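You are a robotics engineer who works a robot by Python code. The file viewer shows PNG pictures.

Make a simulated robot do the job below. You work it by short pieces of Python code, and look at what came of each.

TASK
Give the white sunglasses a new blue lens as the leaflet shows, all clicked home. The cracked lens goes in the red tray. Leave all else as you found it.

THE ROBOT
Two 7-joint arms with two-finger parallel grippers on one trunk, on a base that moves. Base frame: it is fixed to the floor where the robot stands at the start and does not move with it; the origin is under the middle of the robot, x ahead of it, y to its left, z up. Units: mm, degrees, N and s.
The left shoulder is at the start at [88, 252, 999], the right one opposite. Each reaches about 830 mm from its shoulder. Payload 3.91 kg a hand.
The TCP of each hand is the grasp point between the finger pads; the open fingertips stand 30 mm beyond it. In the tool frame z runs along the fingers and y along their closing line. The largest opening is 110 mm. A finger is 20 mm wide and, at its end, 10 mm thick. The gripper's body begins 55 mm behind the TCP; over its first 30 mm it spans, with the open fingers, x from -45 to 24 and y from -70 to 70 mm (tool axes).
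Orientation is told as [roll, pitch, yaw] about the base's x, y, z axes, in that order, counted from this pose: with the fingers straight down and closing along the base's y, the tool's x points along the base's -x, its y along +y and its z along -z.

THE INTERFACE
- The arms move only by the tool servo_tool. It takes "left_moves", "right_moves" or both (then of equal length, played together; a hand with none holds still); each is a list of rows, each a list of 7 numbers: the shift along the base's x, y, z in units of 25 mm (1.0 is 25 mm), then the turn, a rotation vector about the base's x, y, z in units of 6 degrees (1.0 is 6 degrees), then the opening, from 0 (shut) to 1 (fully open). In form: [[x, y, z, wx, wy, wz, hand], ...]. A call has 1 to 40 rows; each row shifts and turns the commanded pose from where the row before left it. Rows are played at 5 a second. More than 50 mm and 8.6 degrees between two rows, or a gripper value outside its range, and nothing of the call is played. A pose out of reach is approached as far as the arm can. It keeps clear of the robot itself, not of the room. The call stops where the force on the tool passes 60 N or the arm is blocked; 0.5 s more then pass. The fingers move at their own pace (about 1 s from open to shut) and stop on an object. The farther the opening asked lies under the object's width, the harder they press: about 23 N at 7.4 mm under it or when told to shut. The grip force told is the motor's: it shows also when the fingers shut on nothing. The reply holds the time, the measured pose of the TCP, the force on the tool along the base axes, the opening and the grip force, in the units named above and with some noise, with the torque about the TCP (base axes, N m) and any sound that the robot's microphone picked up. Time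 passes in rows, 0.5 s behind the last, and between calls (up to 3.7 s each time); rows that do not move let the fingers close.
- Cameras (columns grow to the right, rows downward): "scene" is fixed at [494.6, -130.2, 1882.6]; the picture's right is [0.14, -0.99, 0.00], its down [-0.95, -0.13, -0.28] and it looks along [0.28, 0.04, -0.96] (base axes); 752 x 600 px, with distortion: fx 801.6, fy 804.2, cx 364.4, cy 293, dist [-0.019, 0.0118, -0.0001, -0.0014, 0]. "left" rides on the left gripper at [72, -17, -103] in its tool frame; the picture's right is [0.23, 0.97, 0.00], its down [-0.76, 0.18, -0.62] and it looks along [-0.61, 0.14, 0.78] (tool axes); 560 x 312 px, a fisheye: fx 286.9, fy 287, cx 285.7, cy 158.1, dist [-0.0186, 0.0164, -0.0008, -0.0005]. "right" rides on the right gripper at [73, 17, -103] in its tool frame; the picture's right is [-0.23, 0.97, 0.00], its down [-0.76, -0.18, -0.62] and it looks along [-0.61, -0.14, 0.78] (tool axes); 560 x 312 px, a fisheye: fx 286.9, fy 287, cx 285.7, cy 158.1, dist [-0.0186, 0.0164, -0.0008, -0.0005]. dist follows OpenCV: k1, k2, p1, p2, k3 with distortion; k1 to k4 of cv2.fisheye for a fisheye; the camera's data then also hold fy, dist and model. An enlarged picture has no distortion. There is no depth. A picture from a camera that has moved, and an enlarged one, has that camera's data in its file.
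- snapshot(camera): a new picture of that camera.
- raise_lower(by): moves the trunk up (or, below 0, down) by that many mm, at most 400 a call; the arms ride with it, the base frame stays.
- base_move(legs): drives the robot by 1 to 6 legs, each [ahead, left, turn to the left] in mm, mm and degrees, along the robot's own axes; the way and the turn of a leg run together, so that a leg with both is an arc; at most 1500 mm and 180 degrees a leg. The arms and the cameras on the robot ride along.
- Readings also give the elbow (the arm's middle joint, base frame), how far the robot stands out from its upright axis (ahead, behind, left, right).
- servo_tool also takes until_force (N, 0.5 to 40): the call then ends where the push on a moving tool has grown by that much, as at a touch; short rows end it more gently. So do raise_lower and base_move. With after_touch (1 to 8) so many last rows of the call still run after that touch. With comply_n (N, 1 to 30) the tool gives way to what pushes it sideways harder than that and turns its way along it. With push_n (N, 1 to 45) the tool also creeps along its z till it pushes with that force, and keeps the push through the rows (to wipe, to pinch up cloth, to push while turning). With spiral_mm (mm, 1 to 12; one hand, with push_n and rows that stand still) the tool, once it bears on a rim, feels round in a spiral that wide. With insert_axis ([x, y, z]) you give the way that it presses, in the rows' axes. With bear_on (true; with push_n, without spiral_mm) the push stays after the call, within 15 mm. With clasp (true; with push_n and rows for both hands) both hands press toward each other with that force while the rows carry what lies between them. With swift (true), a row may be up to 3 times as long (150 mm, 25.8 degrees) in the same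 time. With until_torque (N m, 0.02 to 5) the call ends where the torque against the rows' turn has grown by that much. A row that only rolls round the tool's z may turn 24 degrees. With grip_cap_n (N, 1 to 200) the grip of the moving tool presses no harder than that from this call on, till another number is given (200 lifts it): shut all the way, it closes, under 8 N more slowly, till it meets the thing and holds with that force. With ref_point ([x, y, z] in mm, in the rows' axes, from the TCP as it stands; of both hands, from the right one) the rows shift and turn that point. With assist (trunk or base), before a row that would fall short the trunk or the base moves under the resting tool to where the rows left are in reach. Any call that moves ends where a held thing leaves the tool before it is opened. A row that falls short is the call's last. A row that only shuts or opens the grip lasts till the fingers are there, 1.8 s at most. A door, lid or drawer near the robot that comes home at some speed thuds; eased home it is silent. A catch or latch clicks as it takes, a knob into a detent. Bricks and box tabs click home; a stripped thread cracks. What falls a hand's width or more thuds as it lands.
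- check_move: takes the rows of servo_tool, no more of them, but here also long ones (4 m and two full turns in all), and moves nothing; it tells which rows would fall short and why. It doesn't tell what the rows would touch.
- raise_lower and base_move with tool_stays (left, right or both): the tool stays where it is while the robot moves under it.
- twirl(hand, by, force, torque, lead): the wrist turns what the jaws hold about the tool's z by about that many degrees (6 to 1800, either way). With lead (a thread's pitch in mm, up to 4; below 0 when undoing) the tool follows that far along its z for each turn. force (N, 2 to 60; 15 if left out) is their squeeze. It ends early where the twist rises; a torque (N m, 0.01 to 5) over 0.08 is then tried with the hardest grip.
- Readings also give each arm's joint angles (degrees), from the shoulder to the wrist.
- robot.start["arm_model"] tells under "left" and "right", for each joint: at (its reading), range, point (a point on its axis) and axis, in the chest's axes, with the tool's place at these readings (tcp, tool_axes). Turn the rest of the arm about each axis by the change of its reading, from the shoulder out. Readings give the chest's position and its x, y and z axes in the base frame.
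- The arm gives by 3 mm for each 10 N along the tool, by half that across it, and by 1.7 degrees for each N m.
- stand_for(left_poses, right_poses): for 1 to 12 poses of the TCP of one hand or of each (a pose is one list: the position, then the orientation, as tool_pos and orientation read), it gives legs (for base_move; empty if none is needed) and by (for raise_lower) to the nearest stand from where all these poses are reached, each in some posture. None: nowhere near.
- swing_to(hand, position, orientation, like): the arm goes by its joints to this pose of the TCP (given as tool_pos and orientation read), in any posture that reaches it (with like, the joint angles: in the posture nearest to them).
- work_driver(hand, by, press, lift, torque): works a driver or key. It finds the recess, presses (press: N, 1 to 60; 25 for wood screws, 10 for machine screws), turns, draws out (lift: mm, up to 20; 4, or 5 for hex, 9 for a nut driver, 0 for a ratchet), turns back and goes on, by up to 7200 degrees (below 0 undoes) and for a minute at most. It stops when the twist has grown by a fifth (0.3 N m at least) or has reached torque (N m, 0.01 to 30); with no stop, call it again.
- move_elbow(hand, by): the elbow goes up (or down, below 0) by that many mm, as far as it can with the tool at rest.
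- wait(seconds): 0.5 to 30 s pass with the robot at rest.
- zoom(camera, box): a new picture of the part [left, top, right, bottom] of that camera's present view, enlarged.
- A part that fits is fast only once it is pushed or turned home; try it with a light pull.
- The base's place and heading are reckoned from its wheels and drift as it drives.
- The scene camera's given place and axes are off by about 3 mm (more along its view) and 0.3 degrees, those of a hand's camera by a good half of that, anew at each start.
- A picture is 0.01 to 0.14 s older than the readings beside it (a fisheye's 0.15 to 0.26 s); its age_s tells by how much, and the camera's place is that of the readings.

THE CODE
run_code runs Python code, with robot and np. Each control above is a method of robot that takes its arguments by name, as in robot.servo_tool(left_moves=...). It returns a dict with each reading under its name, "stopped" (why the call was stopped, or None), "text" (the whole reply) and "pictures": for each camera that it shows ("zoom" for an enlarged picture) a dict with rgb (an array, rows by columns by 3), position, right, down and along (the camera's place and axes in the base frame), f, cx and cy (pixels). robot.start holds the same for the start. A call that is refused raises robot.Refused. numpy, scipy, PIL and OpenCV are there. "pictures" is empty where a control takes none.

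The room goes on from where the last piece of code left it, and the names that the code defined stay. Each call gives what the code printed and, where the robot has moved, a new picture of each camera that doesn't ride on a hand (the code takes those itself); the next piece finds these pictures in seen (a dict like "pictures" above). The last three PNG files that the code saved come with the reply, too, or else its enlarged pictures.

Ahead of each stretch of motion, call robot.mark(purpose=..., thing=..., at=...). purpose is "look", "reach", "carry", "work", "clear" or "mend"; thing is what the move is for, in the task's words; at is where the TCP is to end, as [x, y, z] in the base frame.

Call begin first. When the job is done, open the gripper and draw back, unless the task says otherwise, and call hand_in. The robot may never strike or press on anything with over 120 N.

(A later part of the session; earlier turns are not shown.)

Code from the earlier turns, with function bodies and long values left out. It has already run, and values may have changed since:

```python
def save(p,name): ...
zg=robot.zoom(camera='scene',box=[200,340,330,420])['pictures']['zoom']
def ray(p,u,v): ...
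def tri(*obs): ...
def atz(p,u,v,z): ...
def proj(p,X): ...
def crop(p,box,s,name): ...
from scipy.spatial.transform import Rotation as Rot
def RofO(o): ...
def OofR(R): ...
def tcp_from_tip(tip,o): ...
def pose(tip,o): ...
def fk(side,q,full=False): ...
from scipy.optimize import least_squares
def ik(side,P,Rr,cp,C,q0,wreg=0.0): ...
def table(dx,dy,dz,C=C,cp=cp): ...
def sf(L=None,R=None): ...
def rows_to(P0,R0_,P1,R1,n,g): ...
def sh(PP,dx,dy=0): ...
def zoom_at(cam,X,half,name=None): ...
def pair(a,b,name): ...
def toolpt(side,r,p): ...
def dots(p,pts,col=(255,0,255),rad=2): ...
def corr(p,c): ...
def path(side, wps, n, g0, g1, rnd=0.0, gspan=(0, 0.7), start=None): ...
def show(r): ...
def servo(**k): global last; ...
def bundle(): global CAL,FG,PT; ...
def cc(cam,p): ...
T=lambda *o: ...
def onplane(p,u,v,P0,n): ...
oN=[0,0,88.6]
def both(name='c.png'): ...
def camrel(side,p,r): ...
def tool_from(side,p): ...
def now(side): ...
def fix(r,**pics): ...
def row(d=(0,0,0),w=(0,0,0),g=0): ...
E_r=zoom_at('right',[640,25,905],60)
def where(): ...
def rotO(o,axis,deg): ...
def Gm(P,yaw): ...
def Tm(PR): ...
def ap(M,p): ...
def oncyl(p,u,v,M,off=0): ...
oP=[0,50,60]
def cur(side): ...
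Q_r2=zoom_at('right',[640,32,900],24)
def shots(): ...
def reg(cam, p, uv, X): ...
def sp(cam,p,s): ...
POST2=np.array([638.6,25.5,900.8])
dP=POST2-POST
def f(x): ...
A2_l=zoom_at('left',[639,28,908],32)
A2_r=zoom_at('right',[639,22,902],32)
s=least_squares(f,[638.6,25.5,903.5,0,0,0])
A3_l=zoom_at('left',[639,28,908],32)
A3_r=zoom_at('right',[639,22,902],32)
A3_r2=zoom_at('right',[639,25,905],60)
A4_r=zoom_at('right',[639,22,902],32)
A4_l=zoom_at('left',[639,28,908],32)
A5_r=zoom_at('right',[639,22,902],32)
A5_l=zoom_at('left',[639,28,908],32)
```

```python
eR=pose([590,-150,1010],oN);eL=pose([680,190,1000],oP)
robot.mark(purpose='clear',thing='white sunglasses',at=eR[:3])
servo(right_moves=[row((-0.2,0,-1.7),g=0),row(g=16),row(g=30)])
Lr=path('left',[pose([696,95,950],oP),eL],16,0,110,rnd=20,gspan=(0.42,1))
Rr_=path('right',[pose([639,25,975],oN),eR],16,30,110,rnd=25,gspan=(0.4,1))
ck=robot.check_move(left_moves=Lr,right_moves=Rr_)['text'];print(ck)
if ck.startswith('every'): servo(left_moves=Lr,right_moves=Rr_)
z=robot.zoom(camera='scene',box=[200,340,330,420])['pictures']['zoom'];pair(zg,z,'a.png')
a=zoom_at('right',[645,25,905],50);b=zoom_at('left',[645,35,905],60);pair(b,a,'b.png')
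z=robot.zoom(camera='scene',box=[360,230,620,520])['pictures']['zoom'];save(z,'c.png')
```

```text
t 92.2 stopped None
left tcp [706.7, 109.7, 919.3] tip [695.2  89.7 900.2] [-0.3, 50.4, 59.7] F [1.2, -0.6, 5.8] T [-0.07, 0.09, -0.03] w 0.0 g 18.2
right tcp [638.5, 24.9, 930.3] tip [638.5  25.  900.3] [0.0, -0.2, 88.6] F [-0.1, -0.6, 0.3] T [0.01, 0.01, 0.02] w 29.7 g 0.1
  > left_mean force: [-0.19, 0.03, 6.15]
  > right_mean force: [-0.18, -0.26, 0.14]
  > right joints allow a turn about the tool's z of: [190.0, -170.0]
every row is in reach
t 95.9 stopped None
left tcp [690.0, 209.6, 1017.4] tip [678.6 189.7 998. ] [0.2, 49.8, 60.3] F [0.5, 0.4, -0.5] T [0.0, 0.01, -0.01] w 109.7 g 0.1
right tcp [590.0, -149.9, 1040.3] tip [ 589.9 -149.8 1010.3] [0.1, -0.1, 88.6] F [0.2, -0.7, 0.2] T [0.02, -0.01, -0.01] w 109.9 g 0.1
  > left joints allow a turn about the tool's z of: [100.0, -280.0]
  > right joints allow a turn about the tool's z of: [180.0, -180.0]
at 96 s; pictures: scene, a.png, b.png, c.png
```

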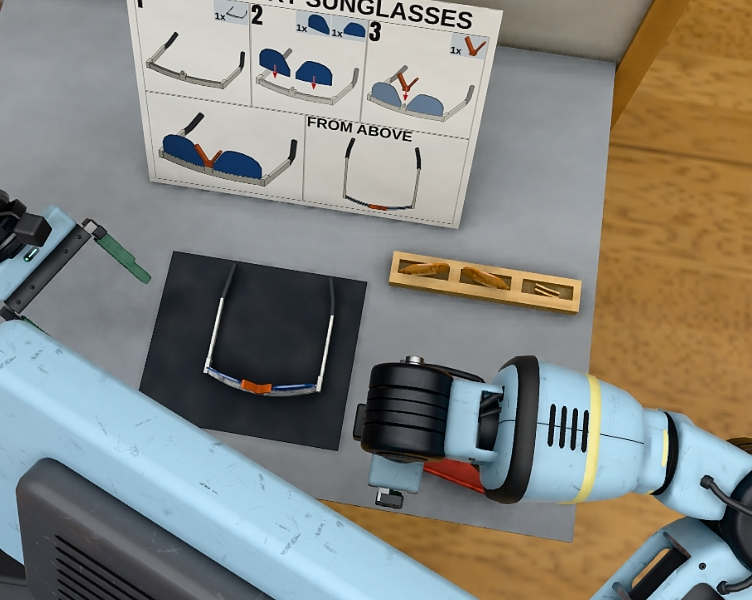

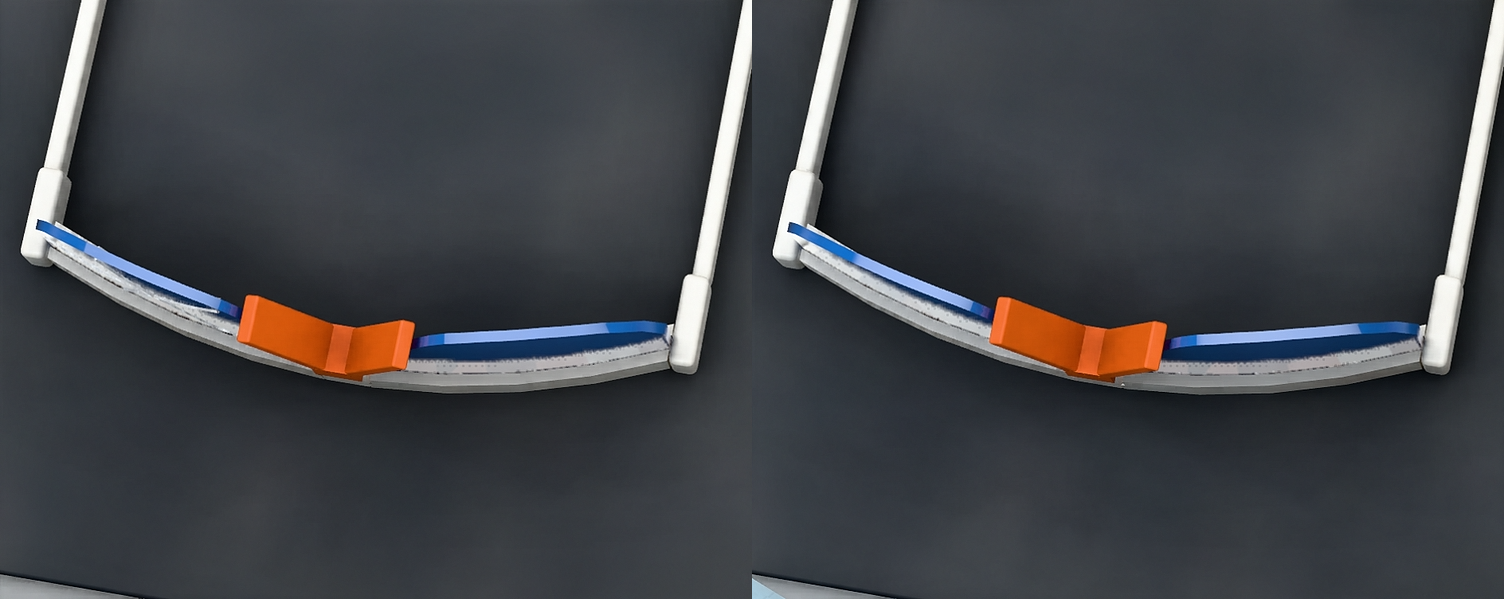

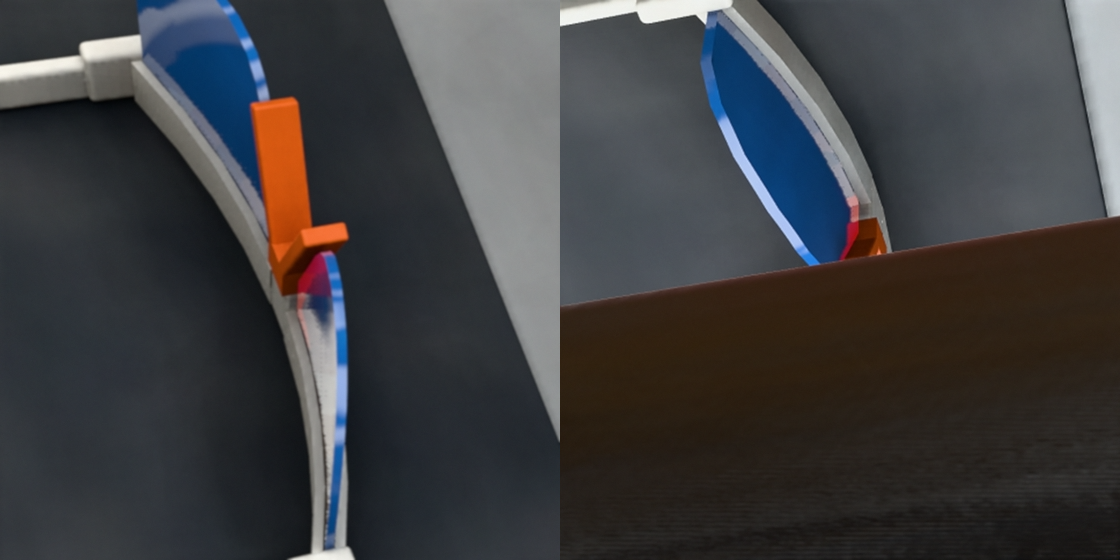

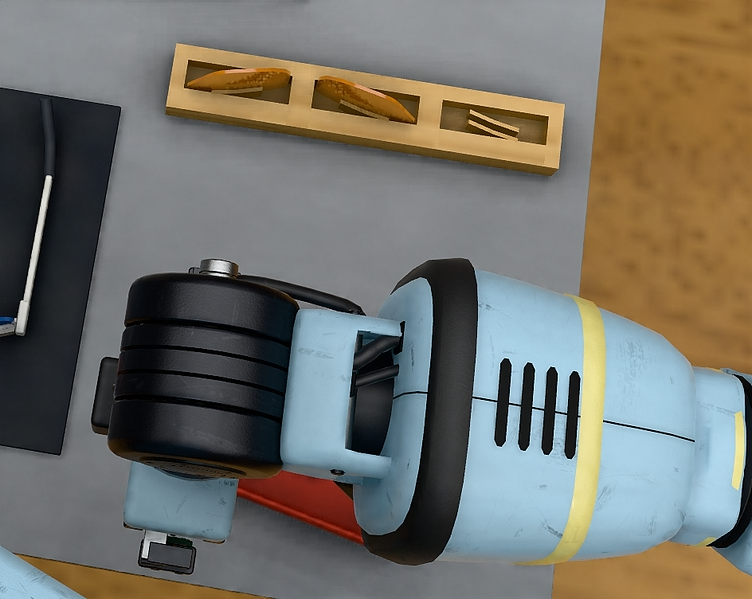

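```python
z=robot.zoom(camera='right',box=[100,0,420,30])['pictures']['zoom'];save(z,'a.png')
```

```text
at 96 s; pictures: a.png
```

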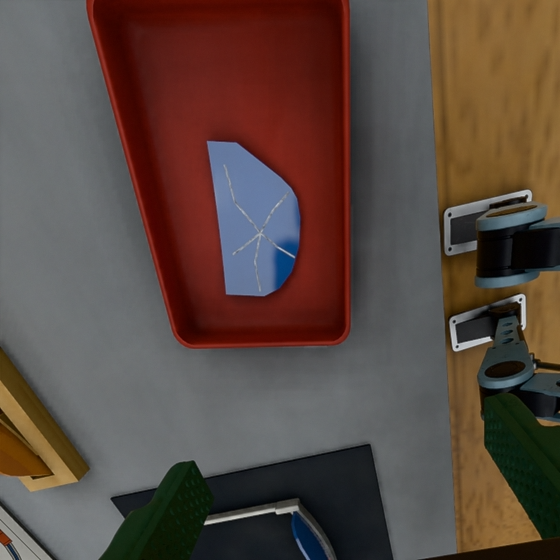

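Request:
hand_in()

```text
Handed in.
```

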